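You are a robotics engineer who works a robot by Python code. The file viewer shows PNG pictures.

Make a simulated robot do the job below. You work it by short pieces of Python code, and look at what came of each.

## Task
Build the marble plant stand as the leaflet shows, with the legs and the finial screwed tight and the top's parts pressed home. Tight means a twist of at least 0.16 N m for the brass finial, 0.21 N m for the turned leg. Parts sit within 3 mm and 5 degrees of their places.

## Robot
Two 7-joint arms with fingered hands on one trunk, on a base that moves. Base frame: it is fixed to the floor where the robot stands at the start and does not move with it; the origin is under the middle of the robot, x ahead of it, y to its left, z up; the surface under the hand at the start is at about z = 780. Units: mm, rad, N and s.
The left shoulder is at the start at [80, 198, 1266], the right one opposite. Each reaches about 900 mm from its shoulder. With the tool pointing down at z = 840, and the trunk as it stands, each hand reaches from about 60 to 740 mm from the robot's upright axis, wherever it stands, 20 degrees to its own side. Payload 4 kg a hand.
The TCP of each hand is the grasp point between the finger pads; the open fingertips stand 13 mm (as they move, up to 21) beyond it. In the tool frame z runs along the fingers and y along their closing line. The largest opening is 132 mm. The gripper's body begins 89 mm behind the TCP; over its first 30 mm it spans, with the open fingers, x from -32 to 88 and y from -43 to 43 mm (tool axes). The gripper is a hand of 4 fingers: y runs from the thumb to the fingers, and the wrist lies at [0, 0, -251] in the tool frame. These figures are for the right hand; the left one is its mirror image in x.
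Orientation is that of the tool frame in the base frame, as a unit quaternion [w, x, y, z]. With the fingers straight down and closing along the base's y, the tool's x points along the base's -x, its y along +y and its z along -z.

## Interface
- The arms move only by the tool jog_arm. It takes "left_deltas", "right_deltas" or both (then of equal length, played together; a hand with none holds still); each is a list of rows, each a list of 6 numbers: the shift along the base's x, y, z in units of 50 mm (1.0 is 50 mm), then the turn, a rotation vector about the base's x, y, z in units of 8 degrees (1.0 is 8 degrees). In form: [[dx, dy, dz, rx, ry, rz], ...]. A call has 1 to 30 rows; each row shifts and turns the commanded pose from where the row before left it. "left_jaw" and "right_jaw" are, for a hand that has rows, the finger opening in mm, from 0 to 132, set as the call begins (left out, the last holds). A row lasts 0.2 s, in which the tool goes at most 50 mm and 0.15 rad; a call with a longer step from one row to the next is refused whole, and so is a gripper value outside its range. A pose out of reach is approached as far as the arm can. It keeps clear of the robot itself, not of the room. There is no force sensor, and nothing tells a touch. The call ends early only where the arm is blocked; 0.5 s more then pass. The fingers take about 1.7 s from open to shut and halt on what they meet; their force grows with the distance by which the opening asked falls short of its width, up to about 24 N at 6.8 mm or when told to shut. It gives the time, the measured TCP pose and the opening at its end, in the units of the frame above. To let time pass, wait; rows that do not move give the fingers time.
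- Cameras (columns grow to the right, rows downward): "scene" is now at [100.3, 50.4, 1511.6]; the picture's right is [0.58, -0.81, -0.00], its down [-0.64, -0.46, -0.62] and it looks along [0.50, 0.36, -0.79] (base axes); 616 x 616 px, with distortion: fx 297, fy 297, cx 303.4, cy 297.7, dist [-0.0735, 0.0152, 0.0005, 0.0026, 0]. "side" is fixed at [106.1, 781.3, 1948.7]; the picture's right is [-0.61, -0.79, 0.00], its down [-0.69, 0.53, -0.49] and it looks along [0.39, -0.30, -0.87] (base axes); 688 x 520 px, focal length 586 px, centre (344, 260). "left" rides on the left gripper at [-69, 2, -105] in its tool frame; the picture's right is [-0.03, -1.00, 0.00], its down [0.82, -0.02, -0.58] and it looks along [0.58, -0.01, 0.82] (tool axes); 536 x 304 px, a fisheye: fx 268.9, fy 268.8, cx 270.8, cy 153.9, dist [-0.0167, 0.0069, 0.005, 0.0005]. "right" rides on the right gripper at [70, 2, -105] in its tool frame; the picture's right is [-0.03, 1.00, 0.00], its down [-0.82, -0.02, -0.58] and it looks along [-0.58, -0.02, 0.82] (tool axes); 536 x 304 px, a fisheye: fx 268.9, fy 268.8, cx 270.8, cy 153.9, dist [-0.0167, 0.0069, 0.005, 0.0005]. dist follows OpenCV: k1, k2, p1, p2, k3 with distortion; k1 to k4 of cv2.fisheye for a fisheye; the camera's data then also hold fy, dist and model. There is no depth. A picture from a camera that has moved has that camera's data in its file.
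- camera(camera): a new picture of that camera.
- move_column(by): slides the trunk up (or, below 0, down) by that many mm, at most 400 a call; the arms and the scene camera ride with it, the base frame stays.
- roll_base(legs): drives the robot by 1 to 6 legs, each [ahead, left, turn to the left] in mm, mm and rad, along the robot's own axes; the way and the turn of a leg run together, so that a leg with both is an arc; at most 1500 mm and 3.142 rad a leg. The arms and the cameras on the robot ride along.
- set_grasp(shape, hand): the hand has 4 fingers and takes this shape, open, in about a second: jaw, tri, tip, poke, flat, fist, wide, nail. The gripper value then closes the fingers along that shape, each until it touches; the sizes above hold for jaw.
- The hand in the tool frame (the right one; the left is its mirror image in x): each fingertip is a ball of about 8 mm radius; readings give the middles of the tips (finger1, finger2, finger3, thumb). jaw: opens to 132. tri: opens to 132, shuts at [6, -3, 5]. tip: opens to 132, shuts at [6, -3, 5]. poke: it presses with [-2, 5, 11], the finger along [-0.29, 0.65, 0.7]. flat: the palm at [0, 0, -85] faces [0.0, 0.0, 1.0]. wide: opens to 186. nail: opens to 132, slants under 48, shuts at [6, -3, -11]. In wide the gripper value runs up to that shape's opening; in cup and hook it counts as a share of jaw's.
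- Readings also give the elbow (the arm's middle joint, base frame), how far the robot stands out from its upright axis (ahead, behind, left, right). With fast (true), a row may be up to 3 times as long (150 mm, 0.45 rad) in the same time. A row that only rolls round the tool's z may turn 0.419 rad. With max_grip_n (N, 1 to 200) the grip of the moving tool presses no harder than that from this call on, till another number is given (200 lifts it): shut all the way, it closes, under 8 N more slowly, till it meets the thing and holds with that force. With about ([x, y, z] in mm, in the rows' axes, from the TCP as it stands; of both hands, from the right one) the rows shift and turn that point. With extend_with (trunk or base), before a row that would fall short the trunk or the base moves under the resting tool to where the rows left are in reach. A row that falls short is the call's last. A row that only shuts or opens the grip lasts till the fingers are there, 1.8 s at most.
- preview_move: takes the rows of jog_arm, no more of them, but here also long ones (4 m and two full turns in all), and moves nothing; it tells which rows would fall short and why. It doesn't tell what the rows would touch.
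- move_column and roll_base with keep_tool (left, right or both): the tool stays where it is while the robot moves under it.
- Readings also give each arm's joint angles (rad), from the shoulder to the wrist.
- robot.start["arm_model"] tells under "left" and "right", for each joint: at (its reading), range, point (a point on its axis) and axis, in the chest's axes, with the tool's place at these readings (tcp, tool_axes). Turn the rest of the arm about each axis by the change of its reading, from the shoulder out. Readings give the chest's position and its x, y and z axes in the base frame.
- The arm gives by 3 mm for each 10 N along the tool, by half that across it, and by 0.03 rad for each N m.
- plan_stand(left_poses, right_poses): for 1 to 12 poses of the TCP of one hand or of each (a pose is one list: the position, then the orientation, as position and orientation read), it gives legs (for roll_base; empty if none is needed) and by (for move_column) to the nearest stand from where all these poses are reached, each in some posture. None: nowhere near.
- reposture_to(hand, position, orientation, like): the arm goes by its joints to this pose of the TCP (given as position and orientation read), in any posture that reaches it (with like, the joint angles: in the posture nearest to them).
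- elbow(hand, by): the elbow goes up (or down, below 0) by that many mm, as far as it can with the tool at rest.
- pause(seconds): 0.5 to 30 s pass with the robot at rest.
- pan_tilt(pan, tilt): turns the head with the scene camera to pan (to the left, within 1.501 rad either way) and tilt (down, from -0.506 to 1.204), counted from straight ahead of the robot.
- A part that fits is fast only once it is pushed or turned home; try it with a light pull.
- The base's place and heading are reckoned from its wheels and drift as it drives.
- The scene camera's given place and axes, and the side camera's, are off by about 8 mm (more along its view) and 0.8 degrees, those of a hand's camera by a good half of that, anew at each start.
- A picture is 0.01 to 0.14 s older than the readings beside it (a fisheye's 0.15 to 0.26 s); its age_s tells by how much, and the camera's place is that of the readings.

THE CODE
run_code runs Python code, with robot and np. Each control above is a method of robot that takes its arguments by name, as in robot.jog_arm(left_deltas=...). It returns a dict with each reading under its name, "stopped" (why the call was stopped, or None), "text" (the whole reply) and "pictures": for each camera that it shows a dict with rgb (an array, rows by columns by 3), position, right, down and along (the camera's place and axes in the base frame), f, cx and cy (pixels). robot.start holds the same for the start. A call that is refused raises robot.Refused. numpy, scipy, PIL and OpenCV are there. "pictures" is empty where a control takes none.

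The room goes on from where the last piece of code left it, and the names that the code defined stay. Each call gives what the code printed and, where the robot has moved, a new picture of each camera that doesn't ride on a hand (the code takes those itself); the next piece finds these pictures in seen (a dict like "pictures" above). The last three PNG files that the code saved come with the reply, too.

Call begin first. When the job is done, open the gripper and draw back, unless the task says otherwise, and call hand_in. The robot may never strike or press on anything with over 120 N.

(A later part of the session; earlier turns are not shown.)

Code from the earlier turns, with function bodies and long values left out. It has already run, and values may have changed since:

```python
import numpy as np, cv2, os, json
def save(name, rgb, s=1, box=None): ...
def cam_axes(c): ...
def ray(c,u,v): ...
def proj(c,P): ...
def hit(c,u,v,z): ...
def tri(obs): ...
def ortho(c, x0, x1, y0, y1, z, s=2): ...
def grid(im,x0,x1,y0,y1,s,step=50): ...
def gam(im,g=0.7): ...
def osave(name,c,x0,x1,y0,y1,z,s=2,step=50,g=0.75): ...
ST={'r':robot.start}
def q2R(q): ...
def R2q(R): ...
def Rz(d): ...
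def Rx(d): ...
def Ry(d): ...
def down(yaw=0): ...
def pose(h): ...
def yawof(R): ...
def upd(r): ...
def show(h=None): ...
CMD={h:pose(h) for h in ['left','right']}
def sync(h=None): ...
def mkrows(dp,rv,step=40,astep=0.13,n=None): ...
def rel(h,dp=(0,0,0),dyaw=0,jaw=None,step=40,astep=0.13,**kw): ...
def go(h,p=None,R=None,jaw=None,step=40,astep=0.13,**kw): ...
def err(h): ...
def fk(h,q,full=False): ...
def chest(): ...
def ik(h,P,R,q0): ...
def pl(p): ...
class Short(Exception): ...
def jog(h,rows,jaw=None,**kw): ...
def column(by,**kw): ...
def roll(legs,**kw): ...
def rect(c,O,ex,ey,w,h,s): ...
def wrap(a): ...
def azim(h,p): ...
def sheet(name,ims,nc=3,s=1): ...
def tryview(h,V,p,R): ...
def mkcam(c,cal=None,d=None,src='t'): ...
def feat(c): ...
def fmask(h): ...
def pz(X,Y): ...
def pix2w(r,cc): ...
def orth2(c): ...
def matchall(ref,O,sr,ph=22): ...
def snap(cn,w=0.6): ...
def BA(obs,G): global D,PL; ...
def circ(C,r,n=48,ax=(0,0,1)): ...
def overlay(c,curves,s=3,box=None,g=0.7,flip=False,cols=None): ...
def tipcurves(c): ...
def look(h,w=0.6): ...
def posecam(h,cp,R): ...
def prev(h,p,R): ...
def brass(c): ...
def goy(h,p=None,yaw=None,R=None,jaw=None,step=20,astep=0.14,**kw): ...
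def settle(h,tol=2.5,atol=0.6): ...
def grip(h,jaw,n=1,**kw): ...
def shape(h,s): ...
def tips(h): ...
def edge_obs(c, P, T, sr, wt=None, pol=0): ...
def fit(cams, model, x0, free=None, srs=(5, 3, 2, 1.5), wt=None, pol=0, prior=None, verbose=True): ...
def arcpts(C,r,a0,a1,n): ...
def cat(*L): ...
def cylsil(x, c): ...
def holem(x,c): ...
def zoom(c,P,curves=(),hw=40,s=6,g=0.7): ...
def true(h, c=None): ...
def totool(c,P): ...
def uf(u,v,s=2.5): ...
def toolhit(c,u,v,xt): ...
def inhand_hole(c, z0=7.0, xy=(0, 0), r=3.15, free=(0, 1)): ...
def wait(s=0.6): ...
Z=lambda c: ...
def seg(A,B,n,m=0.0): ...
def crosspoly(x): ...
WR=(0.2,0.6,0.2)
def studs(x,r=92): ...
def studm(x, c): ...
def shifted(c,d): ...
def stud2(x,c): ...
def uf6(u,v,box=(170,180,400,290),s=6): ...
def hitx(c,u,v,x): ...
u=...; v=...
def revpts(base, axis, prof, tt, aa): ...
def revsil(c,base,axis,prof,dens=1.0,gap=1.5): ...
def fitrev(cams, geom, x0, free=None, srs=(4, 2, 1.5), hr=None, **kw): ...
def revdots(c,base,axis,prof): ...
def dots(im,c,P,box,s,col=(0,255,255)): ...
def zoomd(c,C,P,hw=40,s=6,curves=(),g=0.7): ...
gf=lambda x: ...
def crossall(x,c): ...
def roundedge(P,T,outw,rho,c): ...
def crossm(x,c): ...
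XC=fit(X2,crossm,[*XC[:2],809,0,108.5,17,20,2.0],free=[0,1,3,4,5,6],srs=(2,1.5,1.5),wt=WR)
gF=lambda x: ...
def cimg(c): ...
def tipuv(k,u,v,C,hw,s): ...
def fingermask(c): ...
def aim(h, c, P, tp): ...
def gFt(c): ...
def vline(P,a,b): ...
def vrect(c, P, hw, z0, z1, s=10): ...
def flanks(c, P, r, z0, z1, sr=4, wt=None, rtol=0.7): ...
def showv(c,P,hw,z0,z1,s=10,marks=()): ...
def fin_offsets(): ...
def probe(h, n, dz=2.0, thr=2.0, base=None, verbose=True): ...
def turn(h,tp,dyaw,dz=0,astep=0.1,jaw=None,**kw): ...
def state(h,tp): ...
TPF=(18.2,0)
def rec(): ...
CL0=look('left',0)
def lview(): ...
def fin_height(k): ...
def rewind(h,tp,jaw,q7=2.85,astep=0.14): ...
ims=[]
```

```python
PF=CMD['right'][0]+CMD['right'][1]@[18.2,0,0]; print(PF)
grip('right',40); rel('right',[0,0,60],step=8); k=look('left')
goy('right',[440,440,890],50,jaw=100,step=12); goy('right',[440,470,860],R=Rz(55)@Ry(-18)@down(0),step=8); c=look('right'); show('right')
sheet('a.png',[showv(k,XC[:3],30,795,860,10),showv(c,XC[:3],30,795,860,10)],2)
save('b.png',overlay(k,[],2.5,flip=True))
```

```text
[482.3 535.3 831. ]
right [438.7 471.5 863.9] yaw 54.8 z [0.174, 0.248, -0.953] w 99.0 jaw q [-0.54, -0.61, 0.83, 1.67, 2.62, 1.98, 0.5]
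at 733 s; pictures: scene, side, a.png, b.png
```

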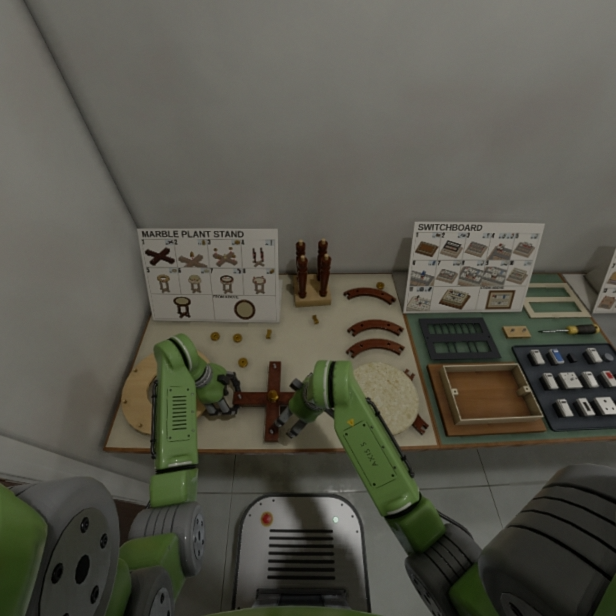

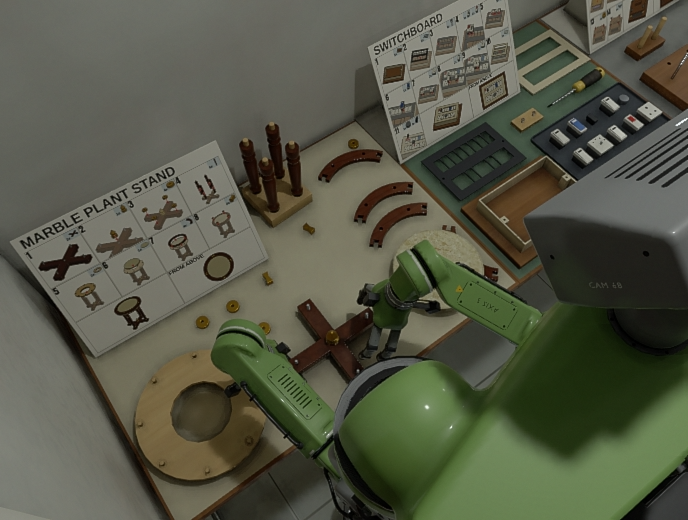

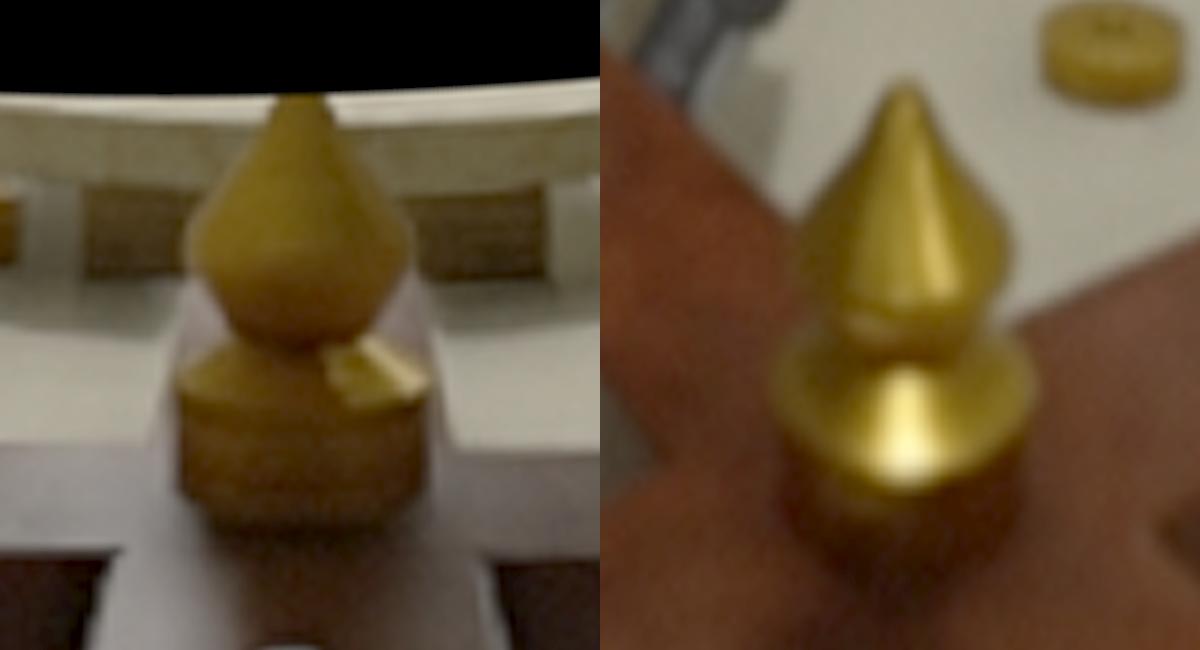

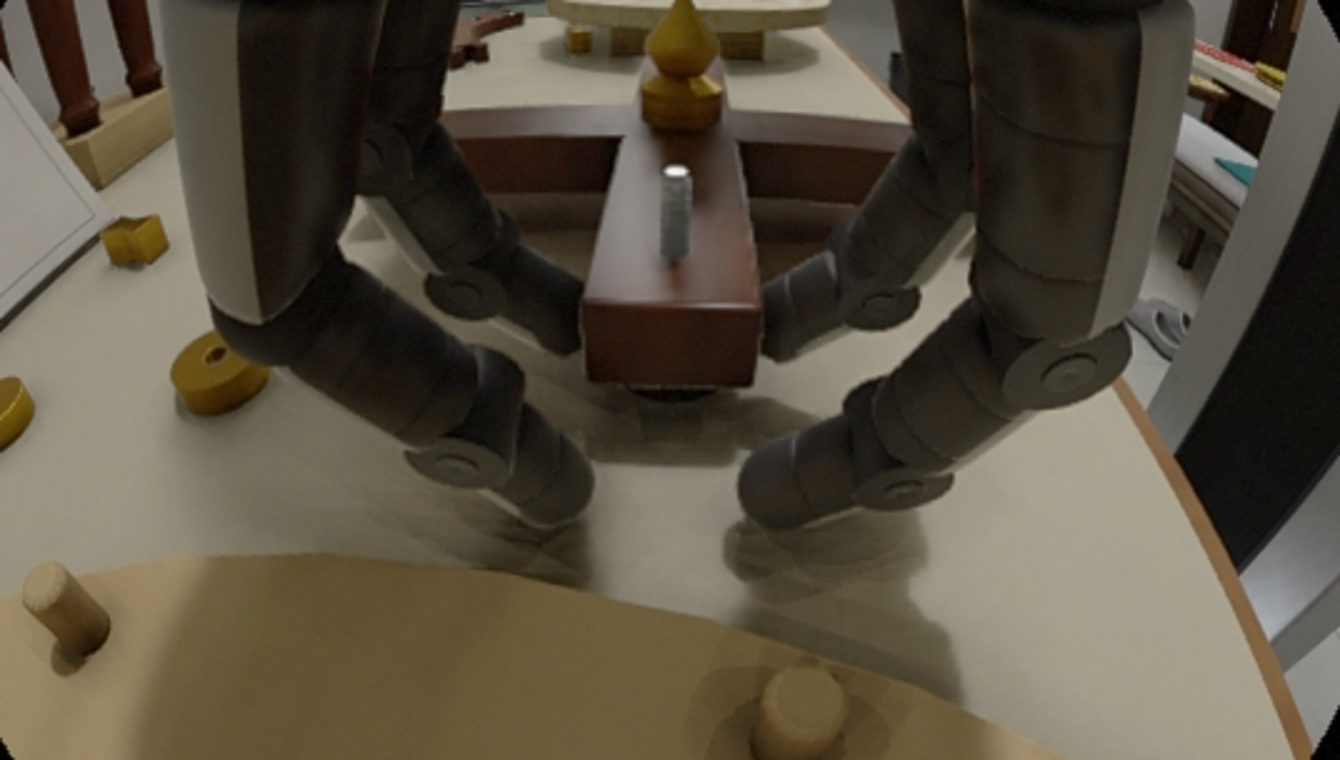

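```python
def yawc(c): return yawof(c['kR'])
goy('right',[450,480,895],60,jaw=36,step=8)
R=down(180); goy('right',PF+[0,0,64]-R@[18.2,0,0],R=R,step=10); goy('right',PF+[0,0,3.0]-R@[18.2,0,0],R=R,step=5)
c=state('right',TPF); print(totool(c,[XC[0],XC[1],826]))
im0=zoom(c,c['kp']+c['kR']@[18,0,5],hw=70,s=4)
grip('right',0,max_grip_n=20); wait(1.0); state('right',TPF); k0=lview()
for j in range(3):
    turn('right',TPF,-15,0,astep=0.05); c1=state('right',TPF)
k1=lview(); print('left',err('left'),tips('left'))
grip('right',36); c2=state('right',TPF); print('springback deg',wrap(yawc(c1)-yawc(c2)),'=> N m',np.radians(wrap(yawc(c1)-yawc(c2)))/0.03,'dpos',c1['kp']-c2['kp'])
k2=lview(); print(fin_height(k2))
sheet('a.png',[im0]+[cv2.resize(zoom(k,XC[:3]+[0,60,0],hw=70,s=4),(560,560)) for k in (k0,k1,k2)],2)
```

```text
yaw 180 q7 -1.58 z 838.5 e [-1.49  1.57  4.5 ] rot [0.06 0.06 0.28] w 34.7 tips [[18.0, 25.8, 5.0], [18.3, -26.0, 4.8]]
[17.58 -0.05 12.5 ]
yaw 180 q7 -1.58 z 837.3 e [-0.42  1.33  3.29] rot [0.05 0.2  0.22] w 9.3 tips [[17.8, 13.7, 4.9], [19.6, -13.5, 4.9]]
yaw 165 q7 -1.32 z 836.9 e [-2.06  1.22  2.97] rot [-0.09 -0.17  0.39] w 8.7 tips [[17.8, 13.7, 4.9], [17.8, -14.0, 5.0]]
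yaw 150 q7 -1.06 z 838.3 e [-1.45  1.    4.25] rot [0.   0.28 0.29] w 8.7 tips [[17.8, 13.7, 4.9], [19.2, -13.8, 4.7]]
yaw 135 q7 -0.80 z 838.1 e [-1.78  1.93  4.15] rot [-0.14 -0.    0.33] w 8.7 tips [[17.8, 13.7, 4.9], [19.2, -13.8, 4.7]]
left [-0.2   0.62  0.73 -0.03 -0.24  0.03] [[-18.1  20.1   5.2]
 [ 18.1  22.7   4.5]
 [ 18.  -21.8   5.3]
 [-19.5 -20.3   5.1]]
yaw 135 q7 -0.80 z 839.1 e [-1.69  1.51  5.12] rot [-0.06 -0.21  0.3 ] w 35.1 tips [[17.9, 26.1, 5.2], [19.1, -25.9, 5.9]]
springback deg 0.02512311388568378 => N m 0.014616035188622941 dpos [-0.1   0.42 -0.95]
813.4
at 754 s; pictures: scene, side, a.png
```

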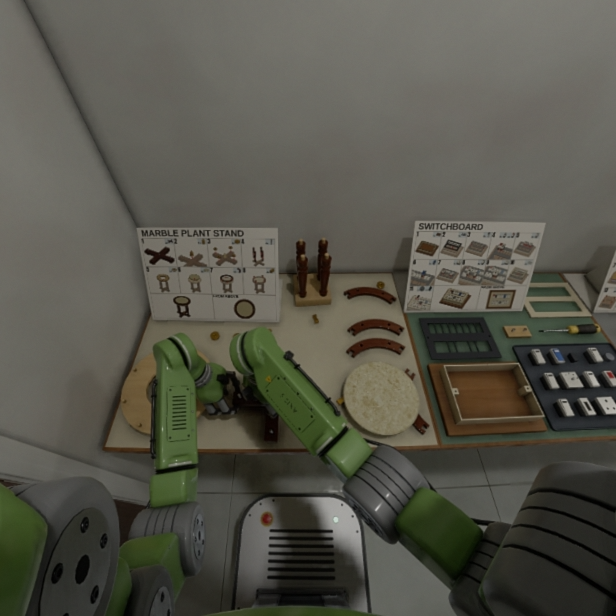

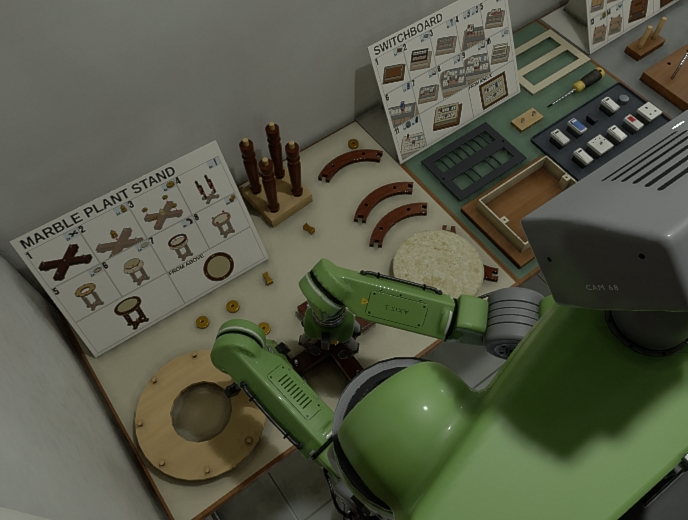

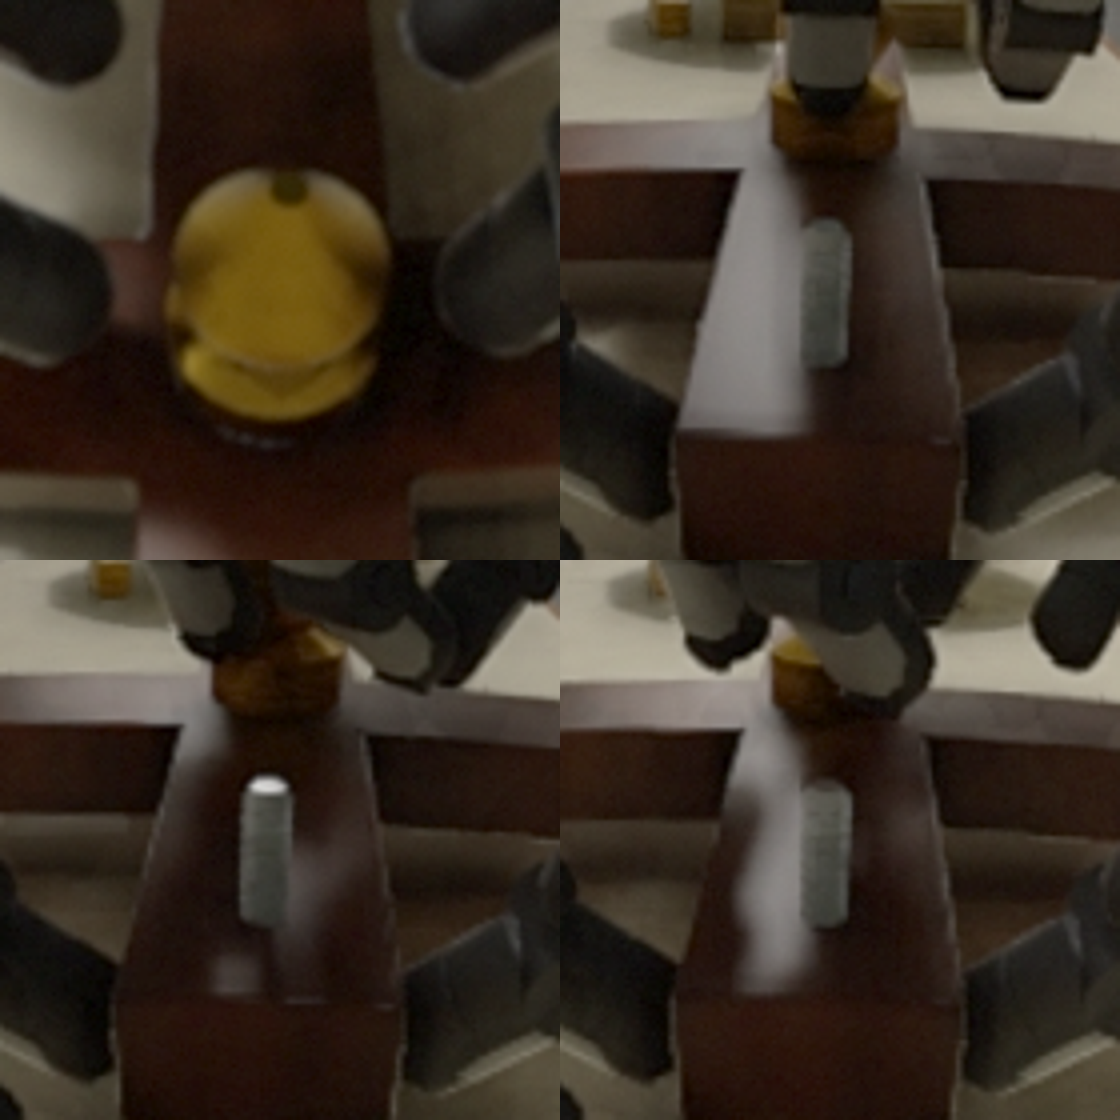

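```python
def crossyaw():
    # yaw and place of the cross from the right camera
    c=look('right'); x=fit([c],crossm,XW[0],free=[0,1,3],srs=(6,4,2,1.5),wt=WR,verbose=False); XW[0]=x; return x[[0,1,3]],c
XW=[XC.copy()]
turn('right',TPF,45,astep=0.12); x,c=crossyaw(); e0=c['kp'][2]-CMD['right'][0][2]; print(x,'e0',e0,c['kp'])
rel('right',[0,0,836.5-c['kp'][2]])
grip('right',0,max_grip_n=200); wait(1.0); state('right',TPF)
turn('right',TPF,-30,astep=0.08); state('right',TPF)
grip('left',76); x,c=crossyaw(); print('free',x)
for push in (0,2.5,2.5):
    if push: rel('right',[0,0,-push])
    x0,c=crossyaw(); turn('right',TPF,-3,astep=0.02); x1,c=crossyaw()
    print('lag mm %.1f'%(c['kp'][2]-CMD['right'][0][2]-e0),'cross turned',x1[2]-x0[2],x1,'tips',np.round(tips('right')[[0,3]],1).tolist())
save('a.png',overlay(c,[np.vstack([crosspoly(XW[0]),crosspoly(XW[0])[:1]])],2.5,flip=True))
```

```text
[480.2  537.75  -1.46] e0 4.553363395759106 [463.05 536.82 838.55]
yaw 180 q7 -1.58 z 835.7 e [-0.36  1.11  3.68] rot [-0.03  0.18  0.36] w 9.9 tips [[17.4, 11.7, 5.9], [19.6, -14.7, 4.7]]
yaw 150 q7 -1.05 z 836.1 e [-2.41  1.71  4.15] rot [-0.24  0.04  0.17] w 9.8 tips [[17.4, 11.7, 5.9], [18.9, -14.4, 3.8]]
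free [479.15 541.11  -0.81]
lag mm 0.8 cross turned 0.5709067021590751 [479.74 539.71  -0.22] tips [[17.4, 11.7, 5.9], [18.2, -14.9, 5.0]]
lag mm 1.1 cross turned -0.07989750842777721 [480.93 539.32  -0.64] tips [[17.4, 11.7, 5.9], [17.9, -14.4, 5.5]]
lag mm 3.4 cross turned -0.15050070112136127 [481.08 539.66  -0.69] tips [[17.4, 11.7, 5.9], [19.5, -14.2, 5.0]]
at 773 s; pictures: scene, side, a.png
```

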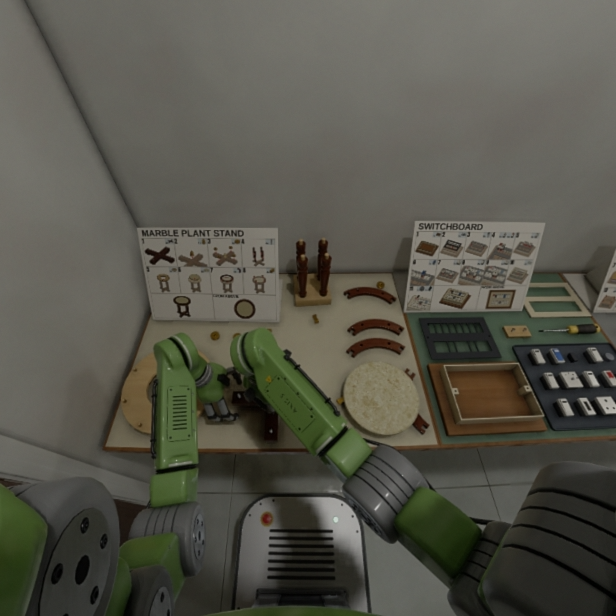

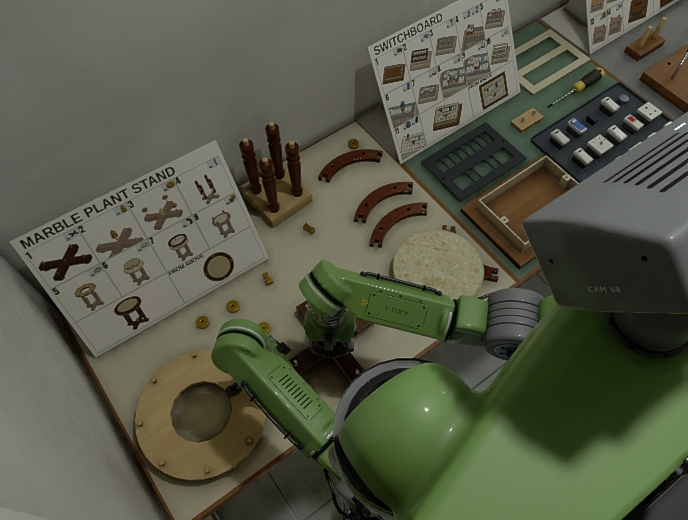

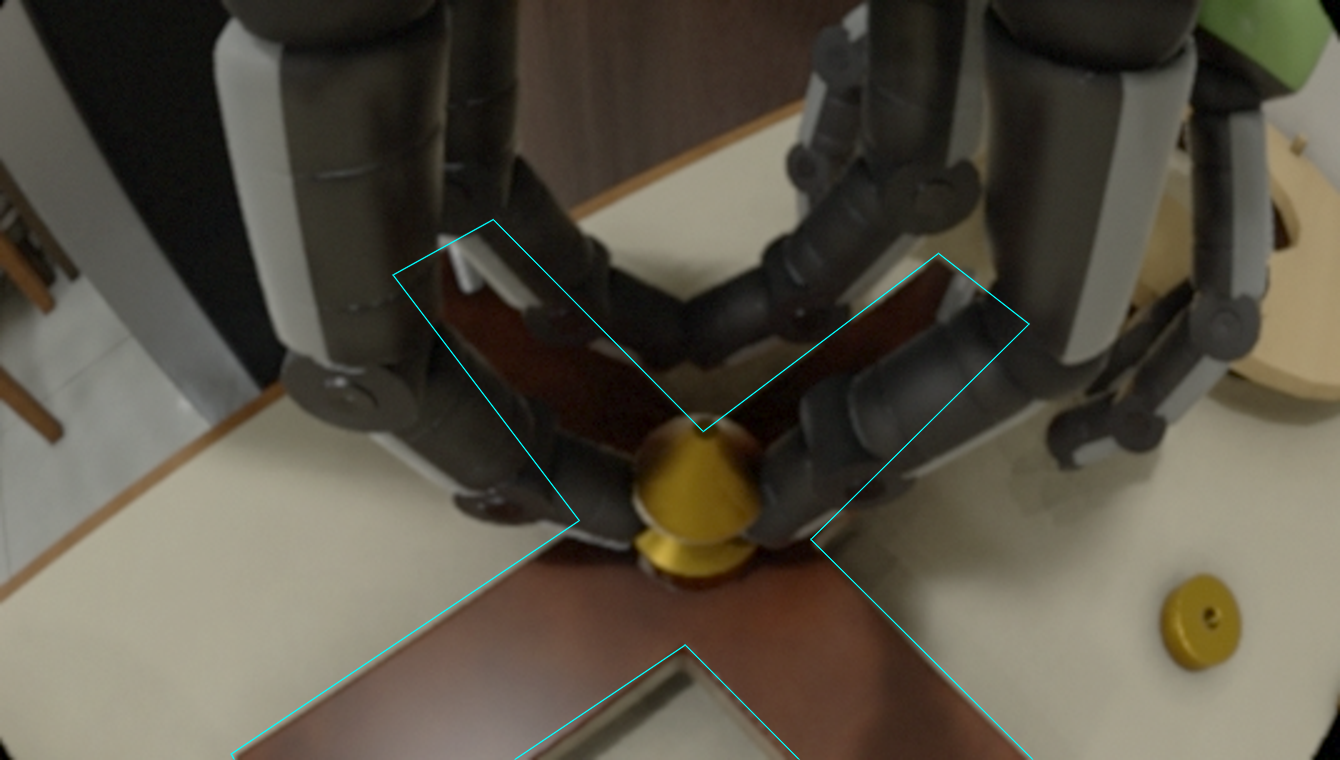

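```python
def studx(k):
    o,r,e=flanks(k,studs(XC,89)[1],2.9,814,824,sr=14,wt=(-1,0.3,0.9)); return (o*e)[0]
rel('right',[0,0,7.0]); c=state('right',TPF); k=lview(); print('stud x',studx(k)); ims=[zoom(k,XC[:3]+[0,60,0],hw=70,s=3)]
for j in range(3):
    turn('right',TPF,-5,astep=0.03); c=state('right',TPF); k=lview(); s_=studx(k); print('stud x',s_); ims.append(zoom(k,XC[:3]+[0,60,0],hw=70,s=3))
    if s_>8: break
sheet('a.png',ims,4)
```

```text
yaw 141 q7 -0.91 z 838.1 e [-2.33  0.6   4.18] rot [-0.01  0.02  0.12] w 9.8 tips [[17.4, 11.7, 5.9], [20.4, -14.0, 4.1]]
stud x 4.09953173408525
yaw 136 q7 -0.82 z 838.0 e [-0.79  1.    3.94] rot [0.12 0.18 0.22] w 9.8 tips [[17.4, 11.7, 5.9], [19.2, -14.4, 4.4]]
stud x 4.3495031812855816
yaw 131 q7 -0.73 z 838.3 e [-1.47  2.41  4.37] rot [-0.09  0.05  0.19] w 9.8 tips [[17.4, 11.7, 5.9], [19.2, -14.4, 4.4]]
stud x 2.799680208643522
yaw 126 q7 -0.65 z 838.2 e [-1.06  1.46  4.35] rot [-0.3  -0.06  0.2 ] w 9.8 tips [[17.4, 11.7, 5.9], [19.2, -14.4, 4.4]]
stud x 4.64946891792598
at 778 s; pictures: scene, side, a.png
```

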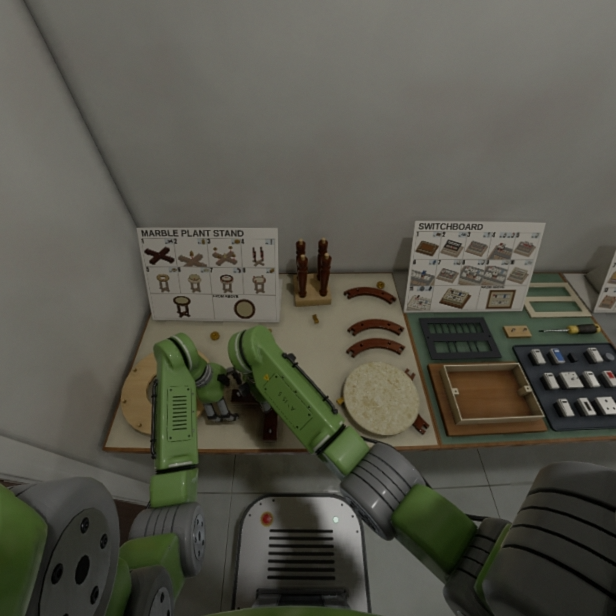

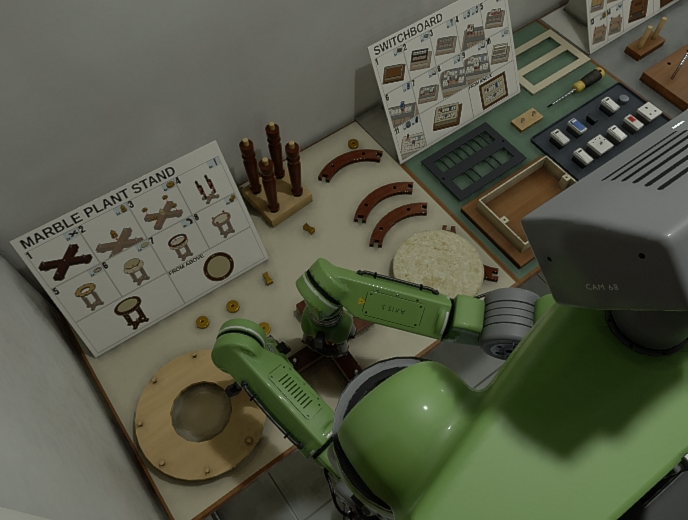

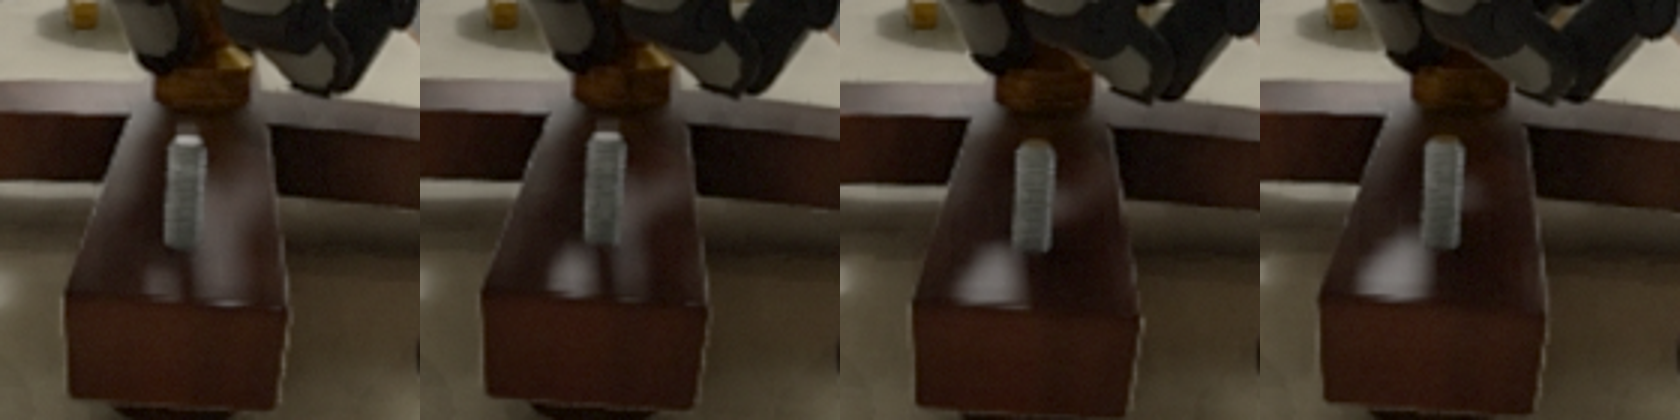

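```python
rel('right',[0,0,-2.5]); grip('right',40); rel('right',[0,0,60],step=8)
goy('right',[480,421,880],90,jaw=56,step=12); x,c=crossyaw(); print(x)
Pa=XW[0][:3]+Rz(XW[0][3])@[0,-98,0]; Pa[2]=804
rel('right',aim('right',c,Pa+[0,0,15],[-18,0,5]),step=8); c=look('right')
rel('right',aim('right',c,Pa,[-18,0,5]),step=4); c=look('right'); e0=c['kp'][2]-CMD['right'][0][2]; print(c['kp'],e0)
grip('right',0,max_grip_n=200); wait(1.0); print(tips('right'))
for i in range(8):
    rel('right',[0,0,-2]); z_now=pose('right')[0][2]; c=look('right',0.5)
    print('z %.1f (at once %.1f) lag %.1f'%(c['kp'][2],z_now,c['kp'][2]-CMD['right'][0][2]-e0),np.round(tips('right')[[1,2]],1).tolist())
    if c['kp'][2]<799: break
wait(3); c=look('right'); print('after 3 s: z %.1f lag %.1f'%(c['kp'][2],c['kp'][2]-CMD['right'][0][2]-e0))
lag=c['kp'][2]-CMD['right'][0][2]-e0; rel('right',[0,0,lag]); grip('right',56); rel('right',[0,0,40],step=8)
```

```text
[482.05 540.27  -1.6 ]
[480.02 423.97 807.75] 5.434035904722236
[[ 17.8   6.1   5.4]
 [-18.   23.5   4.3]
 [-17.2 -20.8   5.2]
 [ 17.6  -4.1   4.5]]
z 806.9 (at once 807.1) lag 1.2 [[-18.0, 23.5, 4.3], [-18.0, -21.4, 3.2]]
z 805.9 (at once 806.0) lag 2.1 [[-18.0, 23.5, 4.3], [-18.0, -21.4, 3.2]]
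z 805.5 (at once 804.9) lag 3.7 [[-18.0, 23.5, 4.3], [-18.0, -21.4, 3.2]]
z 805.2 (at once 804.4) lag 5.4 [[-18.0, 23.5, 4.3], [-18.3, -20.5, 4.0]]
z 803.8 (at once 803.4) lag 6.1 [[-17.5, 23.2, 3.5], [-17.6, -19.7, 3.0]]
z 802.8 (at once 803.3) lag 7.1 [[-17.6, 22.6, 3.0], [-17.6, -19.7, 3.0]]
z 802.7 (at once 802.8) lag 9.0 [[-17.6, 22.6, 3.0], [-17.6, -19.7, 3.0]]
z 801.8 (at once 802.2) lag 10.1 [[-17.6, 22.6, 3.0], [-17.6, -19.7, 3.0]]
after 3 s: z 801.8 lag 10.1
at 822 s; pictures: scene, side
```

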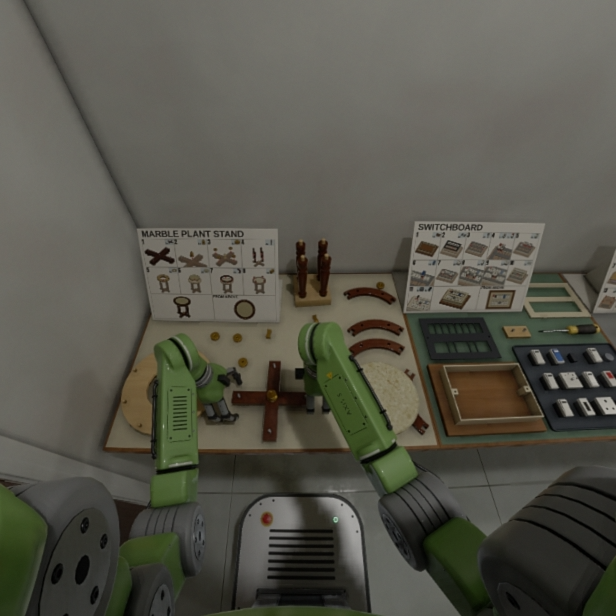

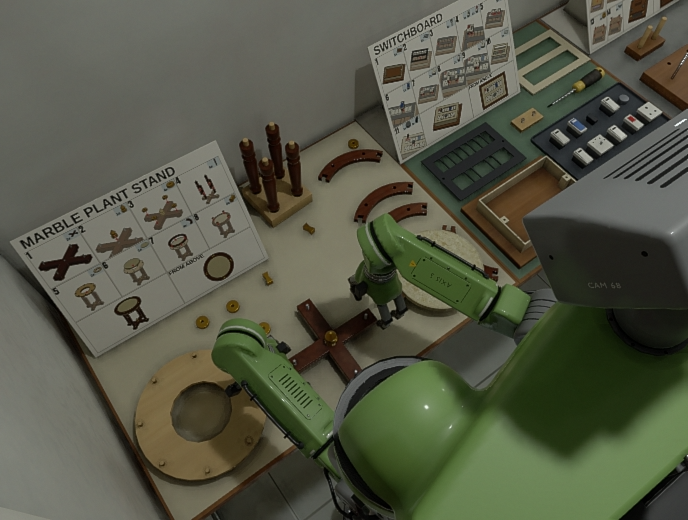

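```python
goy('right',[470,480,895],120,jaw=36,step=12); sync('right')
goy('right',[463,538,895],180,step=10); x,c=crossyaw(); print(x)
def finial_at(z): return np.array([XW[0][0],XW[0][1],z])
rel('right',aim('right',c,finial_at(850),[18.2,0,5]),step=8); x,c=crossyaw(); print(x)
rel('right',aim('right',c,finial_at(829.5),[18.2,0,5]),step=4); x,c=crossyaw(); print(x,totool(c,finial_at(829.5)))
grip('left',52); grip('right',0,max_grip_n=200); wait(1.0); c=state('right',TPF); k=look('left'); K0=k
rel('right',[0,0,6],step=2); c=state('right',TPF); K=[look('left')]; print(tips('left'))
for j in range(3):
    turn('right',TPF,-5,astep=0.03); c=state('right',TPF); K.append(look('left',0)); print(' left tips',tips('left')[[1,2]],err('left'))
sheet('a.png',[overlay(k,[],2,(160,130,380,304),flip=True) for k in [K0]+K],3)
```

```text
[481.22 540.44  -1.94]
[481.16 539.42  -2.27]
[481.83 539.42  -2.18] [18.31  0.66  3.65]
yaw -180 q7 -1.56 z 834.2 e [-0.14 -0.91  0.48] rot [-0.19  0.03  0.28] w 11.4 tips [[18.4, 14.7, 3.6], [19.1, -15.1, 3.5]]
yaw -180 q7 -1.57 z 838.6 e [-0.18  0.22 -1.17] rot [-0.14  0.18  0.33] w 9.1 tips [[17.4, 13.8, 4.3], [19.2, -13.6, 3.7]]
[[-17.6  33.9   5.3]
 [ 17.9  33.5   5.2]
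 [ 17.5 -34.2   6. ]
 [-18.9 -34.8   5.6]]
yaw 175 q7 -1.48 z 838.8 e [-0.2  -0.01 -0.92] rot [0.06 0.01 0.19] w 9.5 tips [[17.4, 13.8, 4.3], [17.8, -11.4, 4.1]]
 left tips [[ 17.9  33.5   5.2]
 [ 17.5 -34.2   6. ]] [-0.5   0.22  0.63  0.05 -0.16  0.02]
yaw 170 q7 -1.40 z 839.1 e [-0.89 -0.25 -0.66] rot [-0.06  0.06  0.21] w 9.5 tips [[17.4, 13.8, 4.3], [17.8, -11.4, 4.1]]
 left tips [[ 17.9  33.5   5.2]
 [ 17.5 -34.2   6. ]] [-0.4   0.22  0.63  0.05 -0.14  0.18]
yaw 165 q7 -1.30 z 838.6 e [-1.28 -0.69 -1.12] rot [-0.09  0.22  0.25] w 9.5 tips [[17.4, 13.8, 4.3], [17.8, -11.4, 4.1]]
 left tips [[ 17.9  33.5   5.2]
 [ 17.5 -34.2   6. ]] [-0.4   0.22  0.63  0.05 -0.14  0.18]
at 842 s; pictures: scene, side, a.png
```

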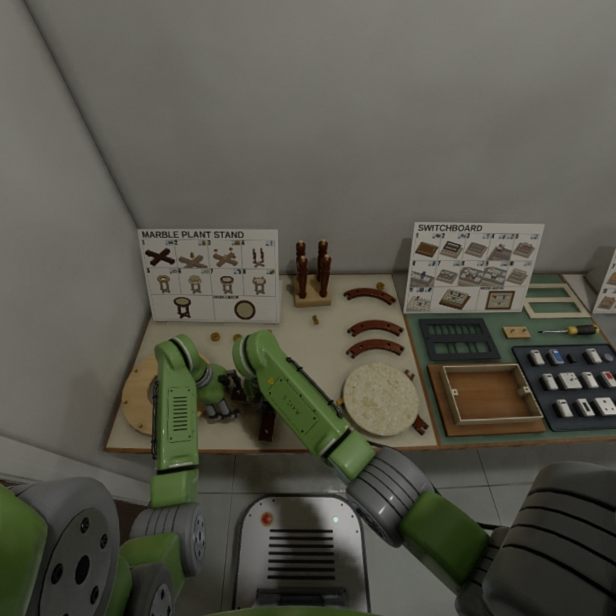

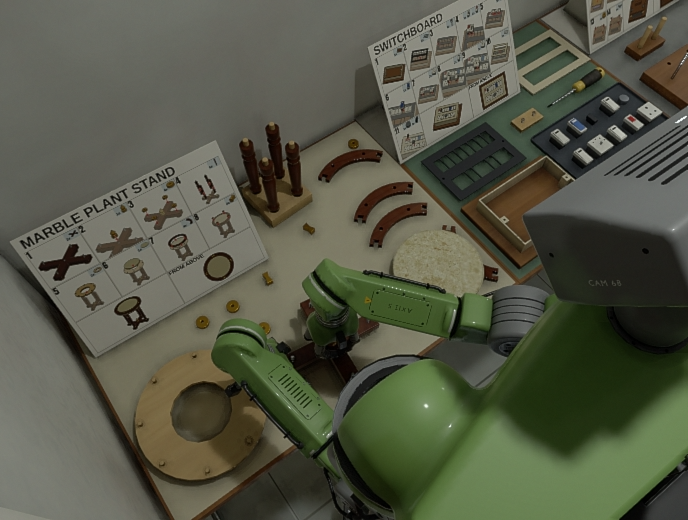

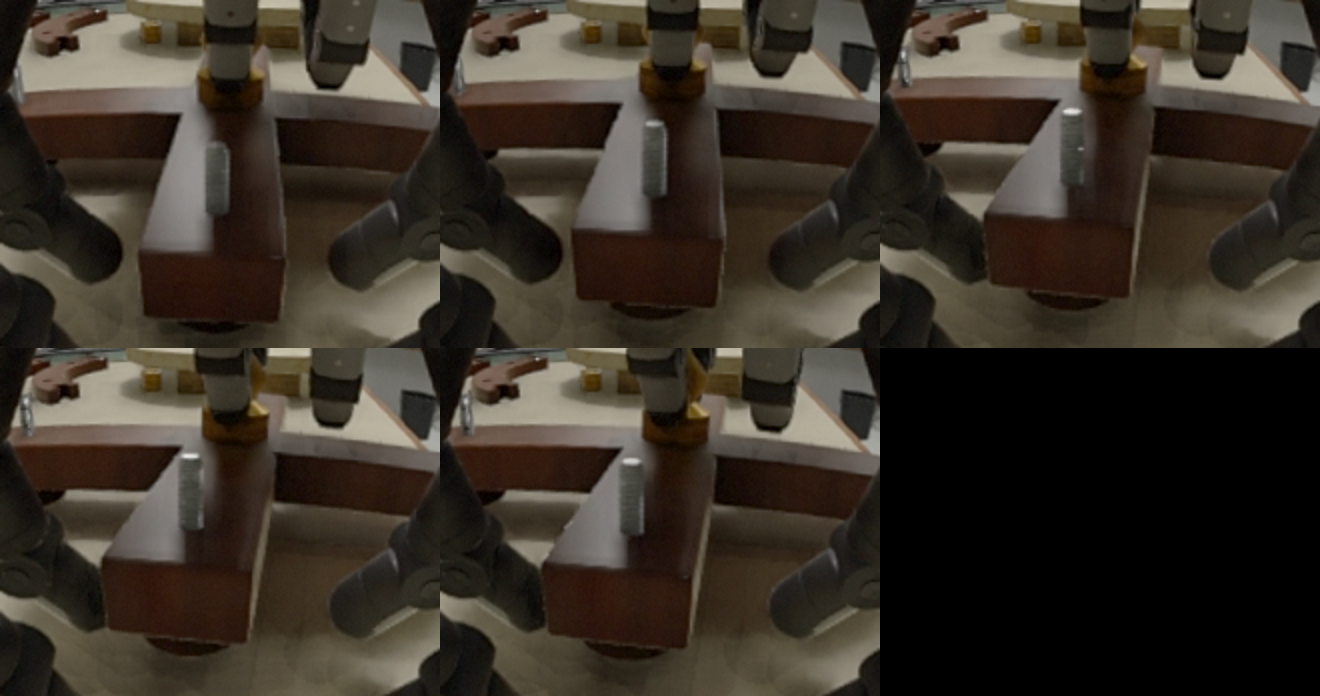

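```python
def reg(a,b,box):
    x0,y0,x1,y1=box; A=a['rgb'].astype(np.float32).mean(2); B=b['rgb'].astype(np.float32).mean(2)
    hp=lambda I:cv2.GaussianBlur(np.log(I+5),(0,0),0.8)-cv2.GaussianBlur(np.log(I+5),(0,0),4)
    A=hp(A);B=hp(B); m=5
    s=cv2.matchTemplate(B[y0-m:y1+m,x0-m:x1+m],A[y0:y1,x0:x1],cv2.TM_CCOEFF_NORMED); i,j=np.unravel_index(s.argmax(),s.shape)
    i=np.clip(i,1,2*m-1); j=np.clip(j,1,2*m-1)
    di=0.5*(s[i-1,j]-s[i+1,j])/(s[i-1,j]-2*s[i,j]+s[i+1,j]); dj=0.5*(s[i,j-1]-s[i,j+1])/(s[i,j-1]-2*s[i,j]+s[i,j+1])
    return np.round([j+dj-m,i+di-m,s.max()],2)
for k in K[1:]:
    print('finger',reg(K[0],k,(338,160,372,190)),'other finger',reg(K[0],k,(160,160,200,190)),'bg arcs',reg(K[0],k,(330,272,375,298)),'bg key',reg(K[0],k,(295,276,320,298)),'bg collar',reg(K[0],k,(440,130,470,170)))
sheet('a.png',[overlay(k,[],6,(300,140,400,220),0.5,flip=True) for k in (K[0],K[3])],2)
```

```text
finger [ 0.26 -0.07  0.98] other finger [0.02 0.   0.99] bg arcs [0.02 0.02 0.99] bg key [-0. -0.  1.] bg collar [-0.02 -0.03  1.  ]
finger [ 0.36 -0.1   0.97] other finger [0.05 0.03 0.98] bg arcs [0.14 0.1  0.97] bg key [-0.04 -0.02  0.99] bg collar [0.01 0.07 1.  ]
finger [ 0.46 -0.1   0.97] other finger [0.03 0.04 0.98] bg arcs [0.19 0.06 0.98] bg key [-0.02 -0.    1.  ] bg collar [-0.02 -0.02  1.  ]
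at 842 s; pictures: a.png
```

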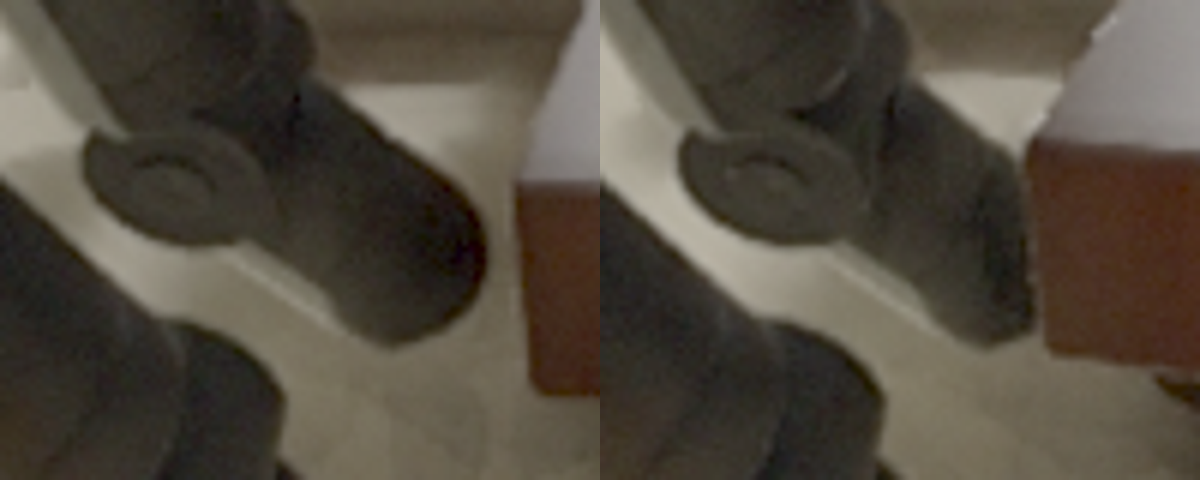

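```python
turn('right',TPF,6.5,astep=0.03); rel('right',[0,0,-6],step=2); grip('right',36); c=state('right',TPF); e0=c['kp'][2]-CMD['right'][0][2]
grip('left',22,max_grip_n=200); wait(0.6); print(tips('left'))
turn('right',TPF,8.5,astep=0.1); x,c=crossyaw(); print(x,totool(c,finial_at(829.5)))
rel('right',aim('right',c,finial_at(829.5),[18.2,0,5]),step=2); c=state('right',TPF); KA=look('left',0); e0=c['kp'][2]-CMD['right'][0][2]
grip('right',0,max_grip_n=200); wait(1.0); 
rel('right',[0,0,-9],step=1.5); c=state('right',TPF); print('lag',c['kp'][2]-CMD['right'][0][2]-e0)
for j in range(4):
    turn('right',TPF,-15,0,astep=0.05); c1=state('right',TPF)
KB=look('left',0)
rel('right',[0,0,9],step=1.5); c1b=state('right',TPF)
grip('right',36); c2=state('right',TPF); print('springback deg',wrap(yawc(c1)-yawc(c1b)),wrap(yawc(c1)-yawc(c2)))
sheet('a.png',[overlay(k,[],2.5,(160,130,380,304),flip=True) for k in (KA,KB)],2)
```

```text
yaw 172 q7 -1.41 z 834.1 e [ 0.94 -1.25  0.43] rot [ 0.15 -0.03  0.27] w 37.4 tips [[18.5, 25.4, 4.1], [17.7, -26.0, 4.6]]
[[-17.7   2.4  -2.8]
 [ 18.4  21.7   3.7]
 [ 17.4 -22.    3.6]
 [-18.7  -9.6  -1.7]]
[480.55 541.03  -1.27] [18.41 -1.04  3.73]
yaw -180 q7 -1.55 z 835.3 e [ 0.57 -1.4   0.28] rot [0.14 0.06 0.14] w 37.4 tips [[18.5, 25.4, 4.1], [17.7, -26.0, 4.6]]
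yaw -180 q7 -1.54 z 834.0 e [ 0.85 -1.17  8.18] rot [-0.06 -0.62 -0.09] w 9.9 tips [[18.7, 14.6, 4.2], [17.8, -13.2, 3.3]]
lag 7.6865658442684435
yaw 165 q7 -1.27 z 832.9 e [ 1.43 -1.2   7.15] rot [-0.38 -0.63 -0.11] w 9.8 tips [[18.7, 14.6, 4.2], [17.8, -13.2, 3.3]]
yaw 150 q7 -1.02 z 832.7 e [ 1.37 -1.16  7.02] rot [-0.72 -0.76 -0.07] w 9.7 tips [[18.0, 16.1, 4.0], [17.8, -13.2, 3.3]]
yaw 135 q7 -0.76 z 832.6 e [ 1.33 -1.91  6.94] rot [-0.72 -0.62 -0.05] w 9.8 tips [[17.9, 13.9, 4.6], [17.8, -13.2, 3.3]]
yaw 120 q7 -0.52 z 832.9 e [ 0.9  -2.03  7.12] rot [-0.51 -0.1   0.14] w 9.8 tips [[17.9, 13.9, 4.6], [17.8, -13.2, 3.3]]
yaw 120 q7 -0.52 z 833.9 e [-0.05 -1.74 -1.03] rot [-0.21  0.13  0.11] w 9.5 tips [[17.9, 13.9, 4.6], [17.8, -13.2, 3.3]]
yaw 120 q7 -0.52 z 835.1 e [0.06 0.09 0.16] rot [0.01 0.02 0.26] w 37.3 tips [[17.7, 25.7, 5.9], [18.3, -25.7, 5.8]]
springback deg 0.03111943728958977 -0.12146660334090598
at 873 s; pictures: scene, side, a.png
```

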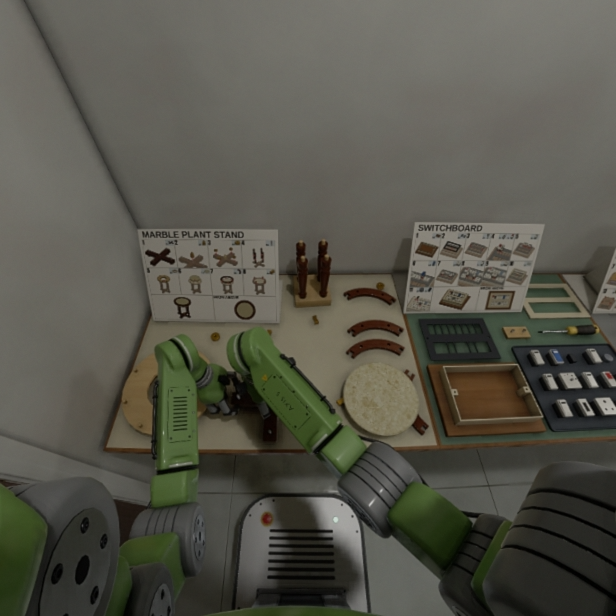

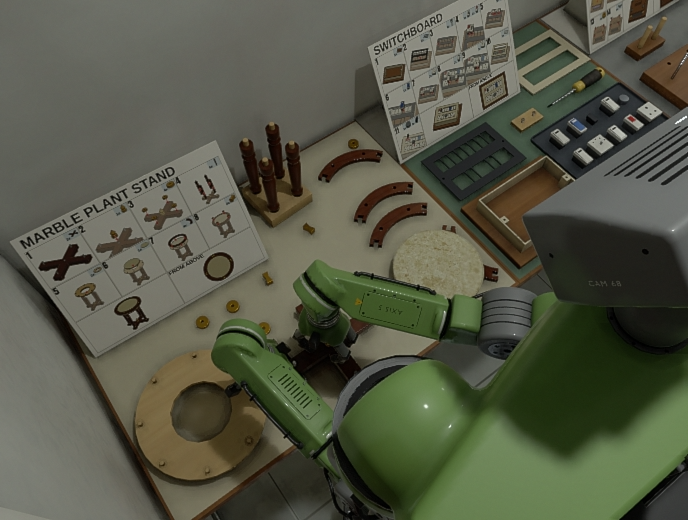

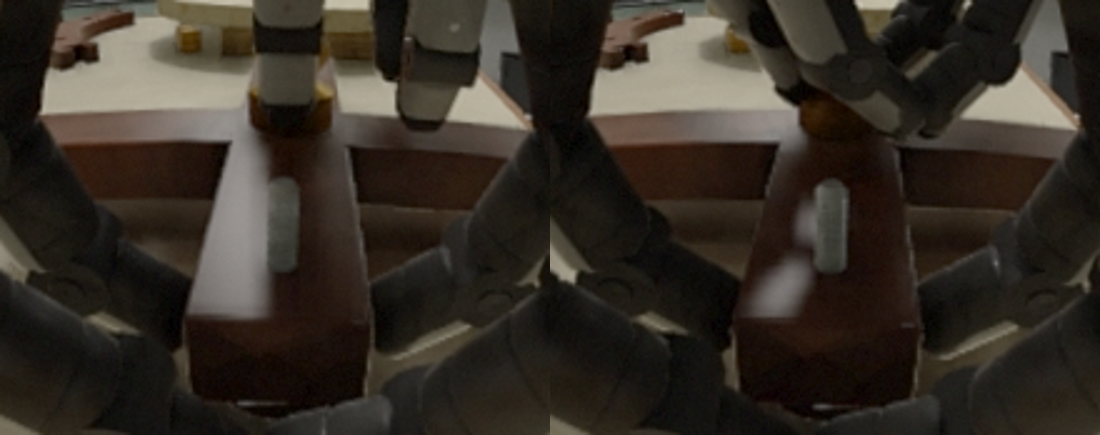

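```python
def clean_view():
    p,R=CMD['right']; rel('right',[0,0,70],step=8); rel('right',[0,-90,0],step=15); k=look('left'); rel('right',[0,90,0],step=15); rel('right',[0,0,-55],step=8); rel('right',[0,0,-15],step=3); return k
rewind('right',TPF,38,2.75); KA=clean_view()
x,c=crossyaw(); print(x,totool(c,finial_at(829.5)))
grip('right',0,max_grip_n=200); wait(1.0); rel('right',[0,0,-3],step=1.5)
for j in range(7):
    turn('right',TPF,-45,0,astep=0.08); c1=state('right',TPF)
rel('right',[0,0,3],step=1.5); grip('right',38); state('right',TPF)
turn('right',TPF,315,astep=0.14); KB=clean_view()
u,v=np.round(proj(KA,finial_at(826))).astype(int); print(u,v)
print('finial',reg(KA,KB,(u-18,v-8,u+18,v+18)),'stud',reg(KA,KB,(u-14,v-75,u+14,v-35)),'arms',reg(KA,KB,(u+22,v-45,u+70,v-12)),reg(KA,KB,(u-70,v-45,u-22,v-12)))
sheet('a.png',[overlay(k,[],7,(u-40,v-45,u+40,304),flip=True) for k in (KA,KB)],2)
```

```text
NOTE: ['right hand out of reach, approached as far as the arm can: row 6 (row 6: joint 3, 7 at its end (1 is at the shoulder); short by 12.0 mm and 0.0 rad)']
Traceback (most recent call last):
  File "code80", line 4, in <module>
    rewind('right',TPF,38,2.75); KA=clean_view()
                                    ~~~~~~~~~~^^
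  File "code80", line 3, in clean_view
    p,R=CMD['right']; rel('right',[0,0,70],step=8); rel('right',[0,-90,0],step=15); k=look('left'); rel('right',[0,90,0],step=15); rel('right',[0,0,-55],step=8); rel('right',[0,0,-15],step=3); return k
                                                    ~~~^^^^^^^^^^^^^^^^^^^^^^^^^^^
  File "code3", line 45, in rel
    return jog(h,mkrows(dp,np.array([0,0,np.radians(dyaw)]),step,astep),jaw,**kw)
  File "code6", line 12, in jog
    sync(h); raise Short(str(r.get('stopped'))+str(odd))
             ^^^^^^^^^^^^^^^^^^^^^^^^^^^^^^^^^^^^^^^^^^^
Short: None['right hand out of reach, approached as far as the arm can: row 6 (row 6: joint 3, 7 at its end (1 is at the shoulder); short by 12.0 mm and 0.0 rad)']
at 881 s; pictures: scene, side
```

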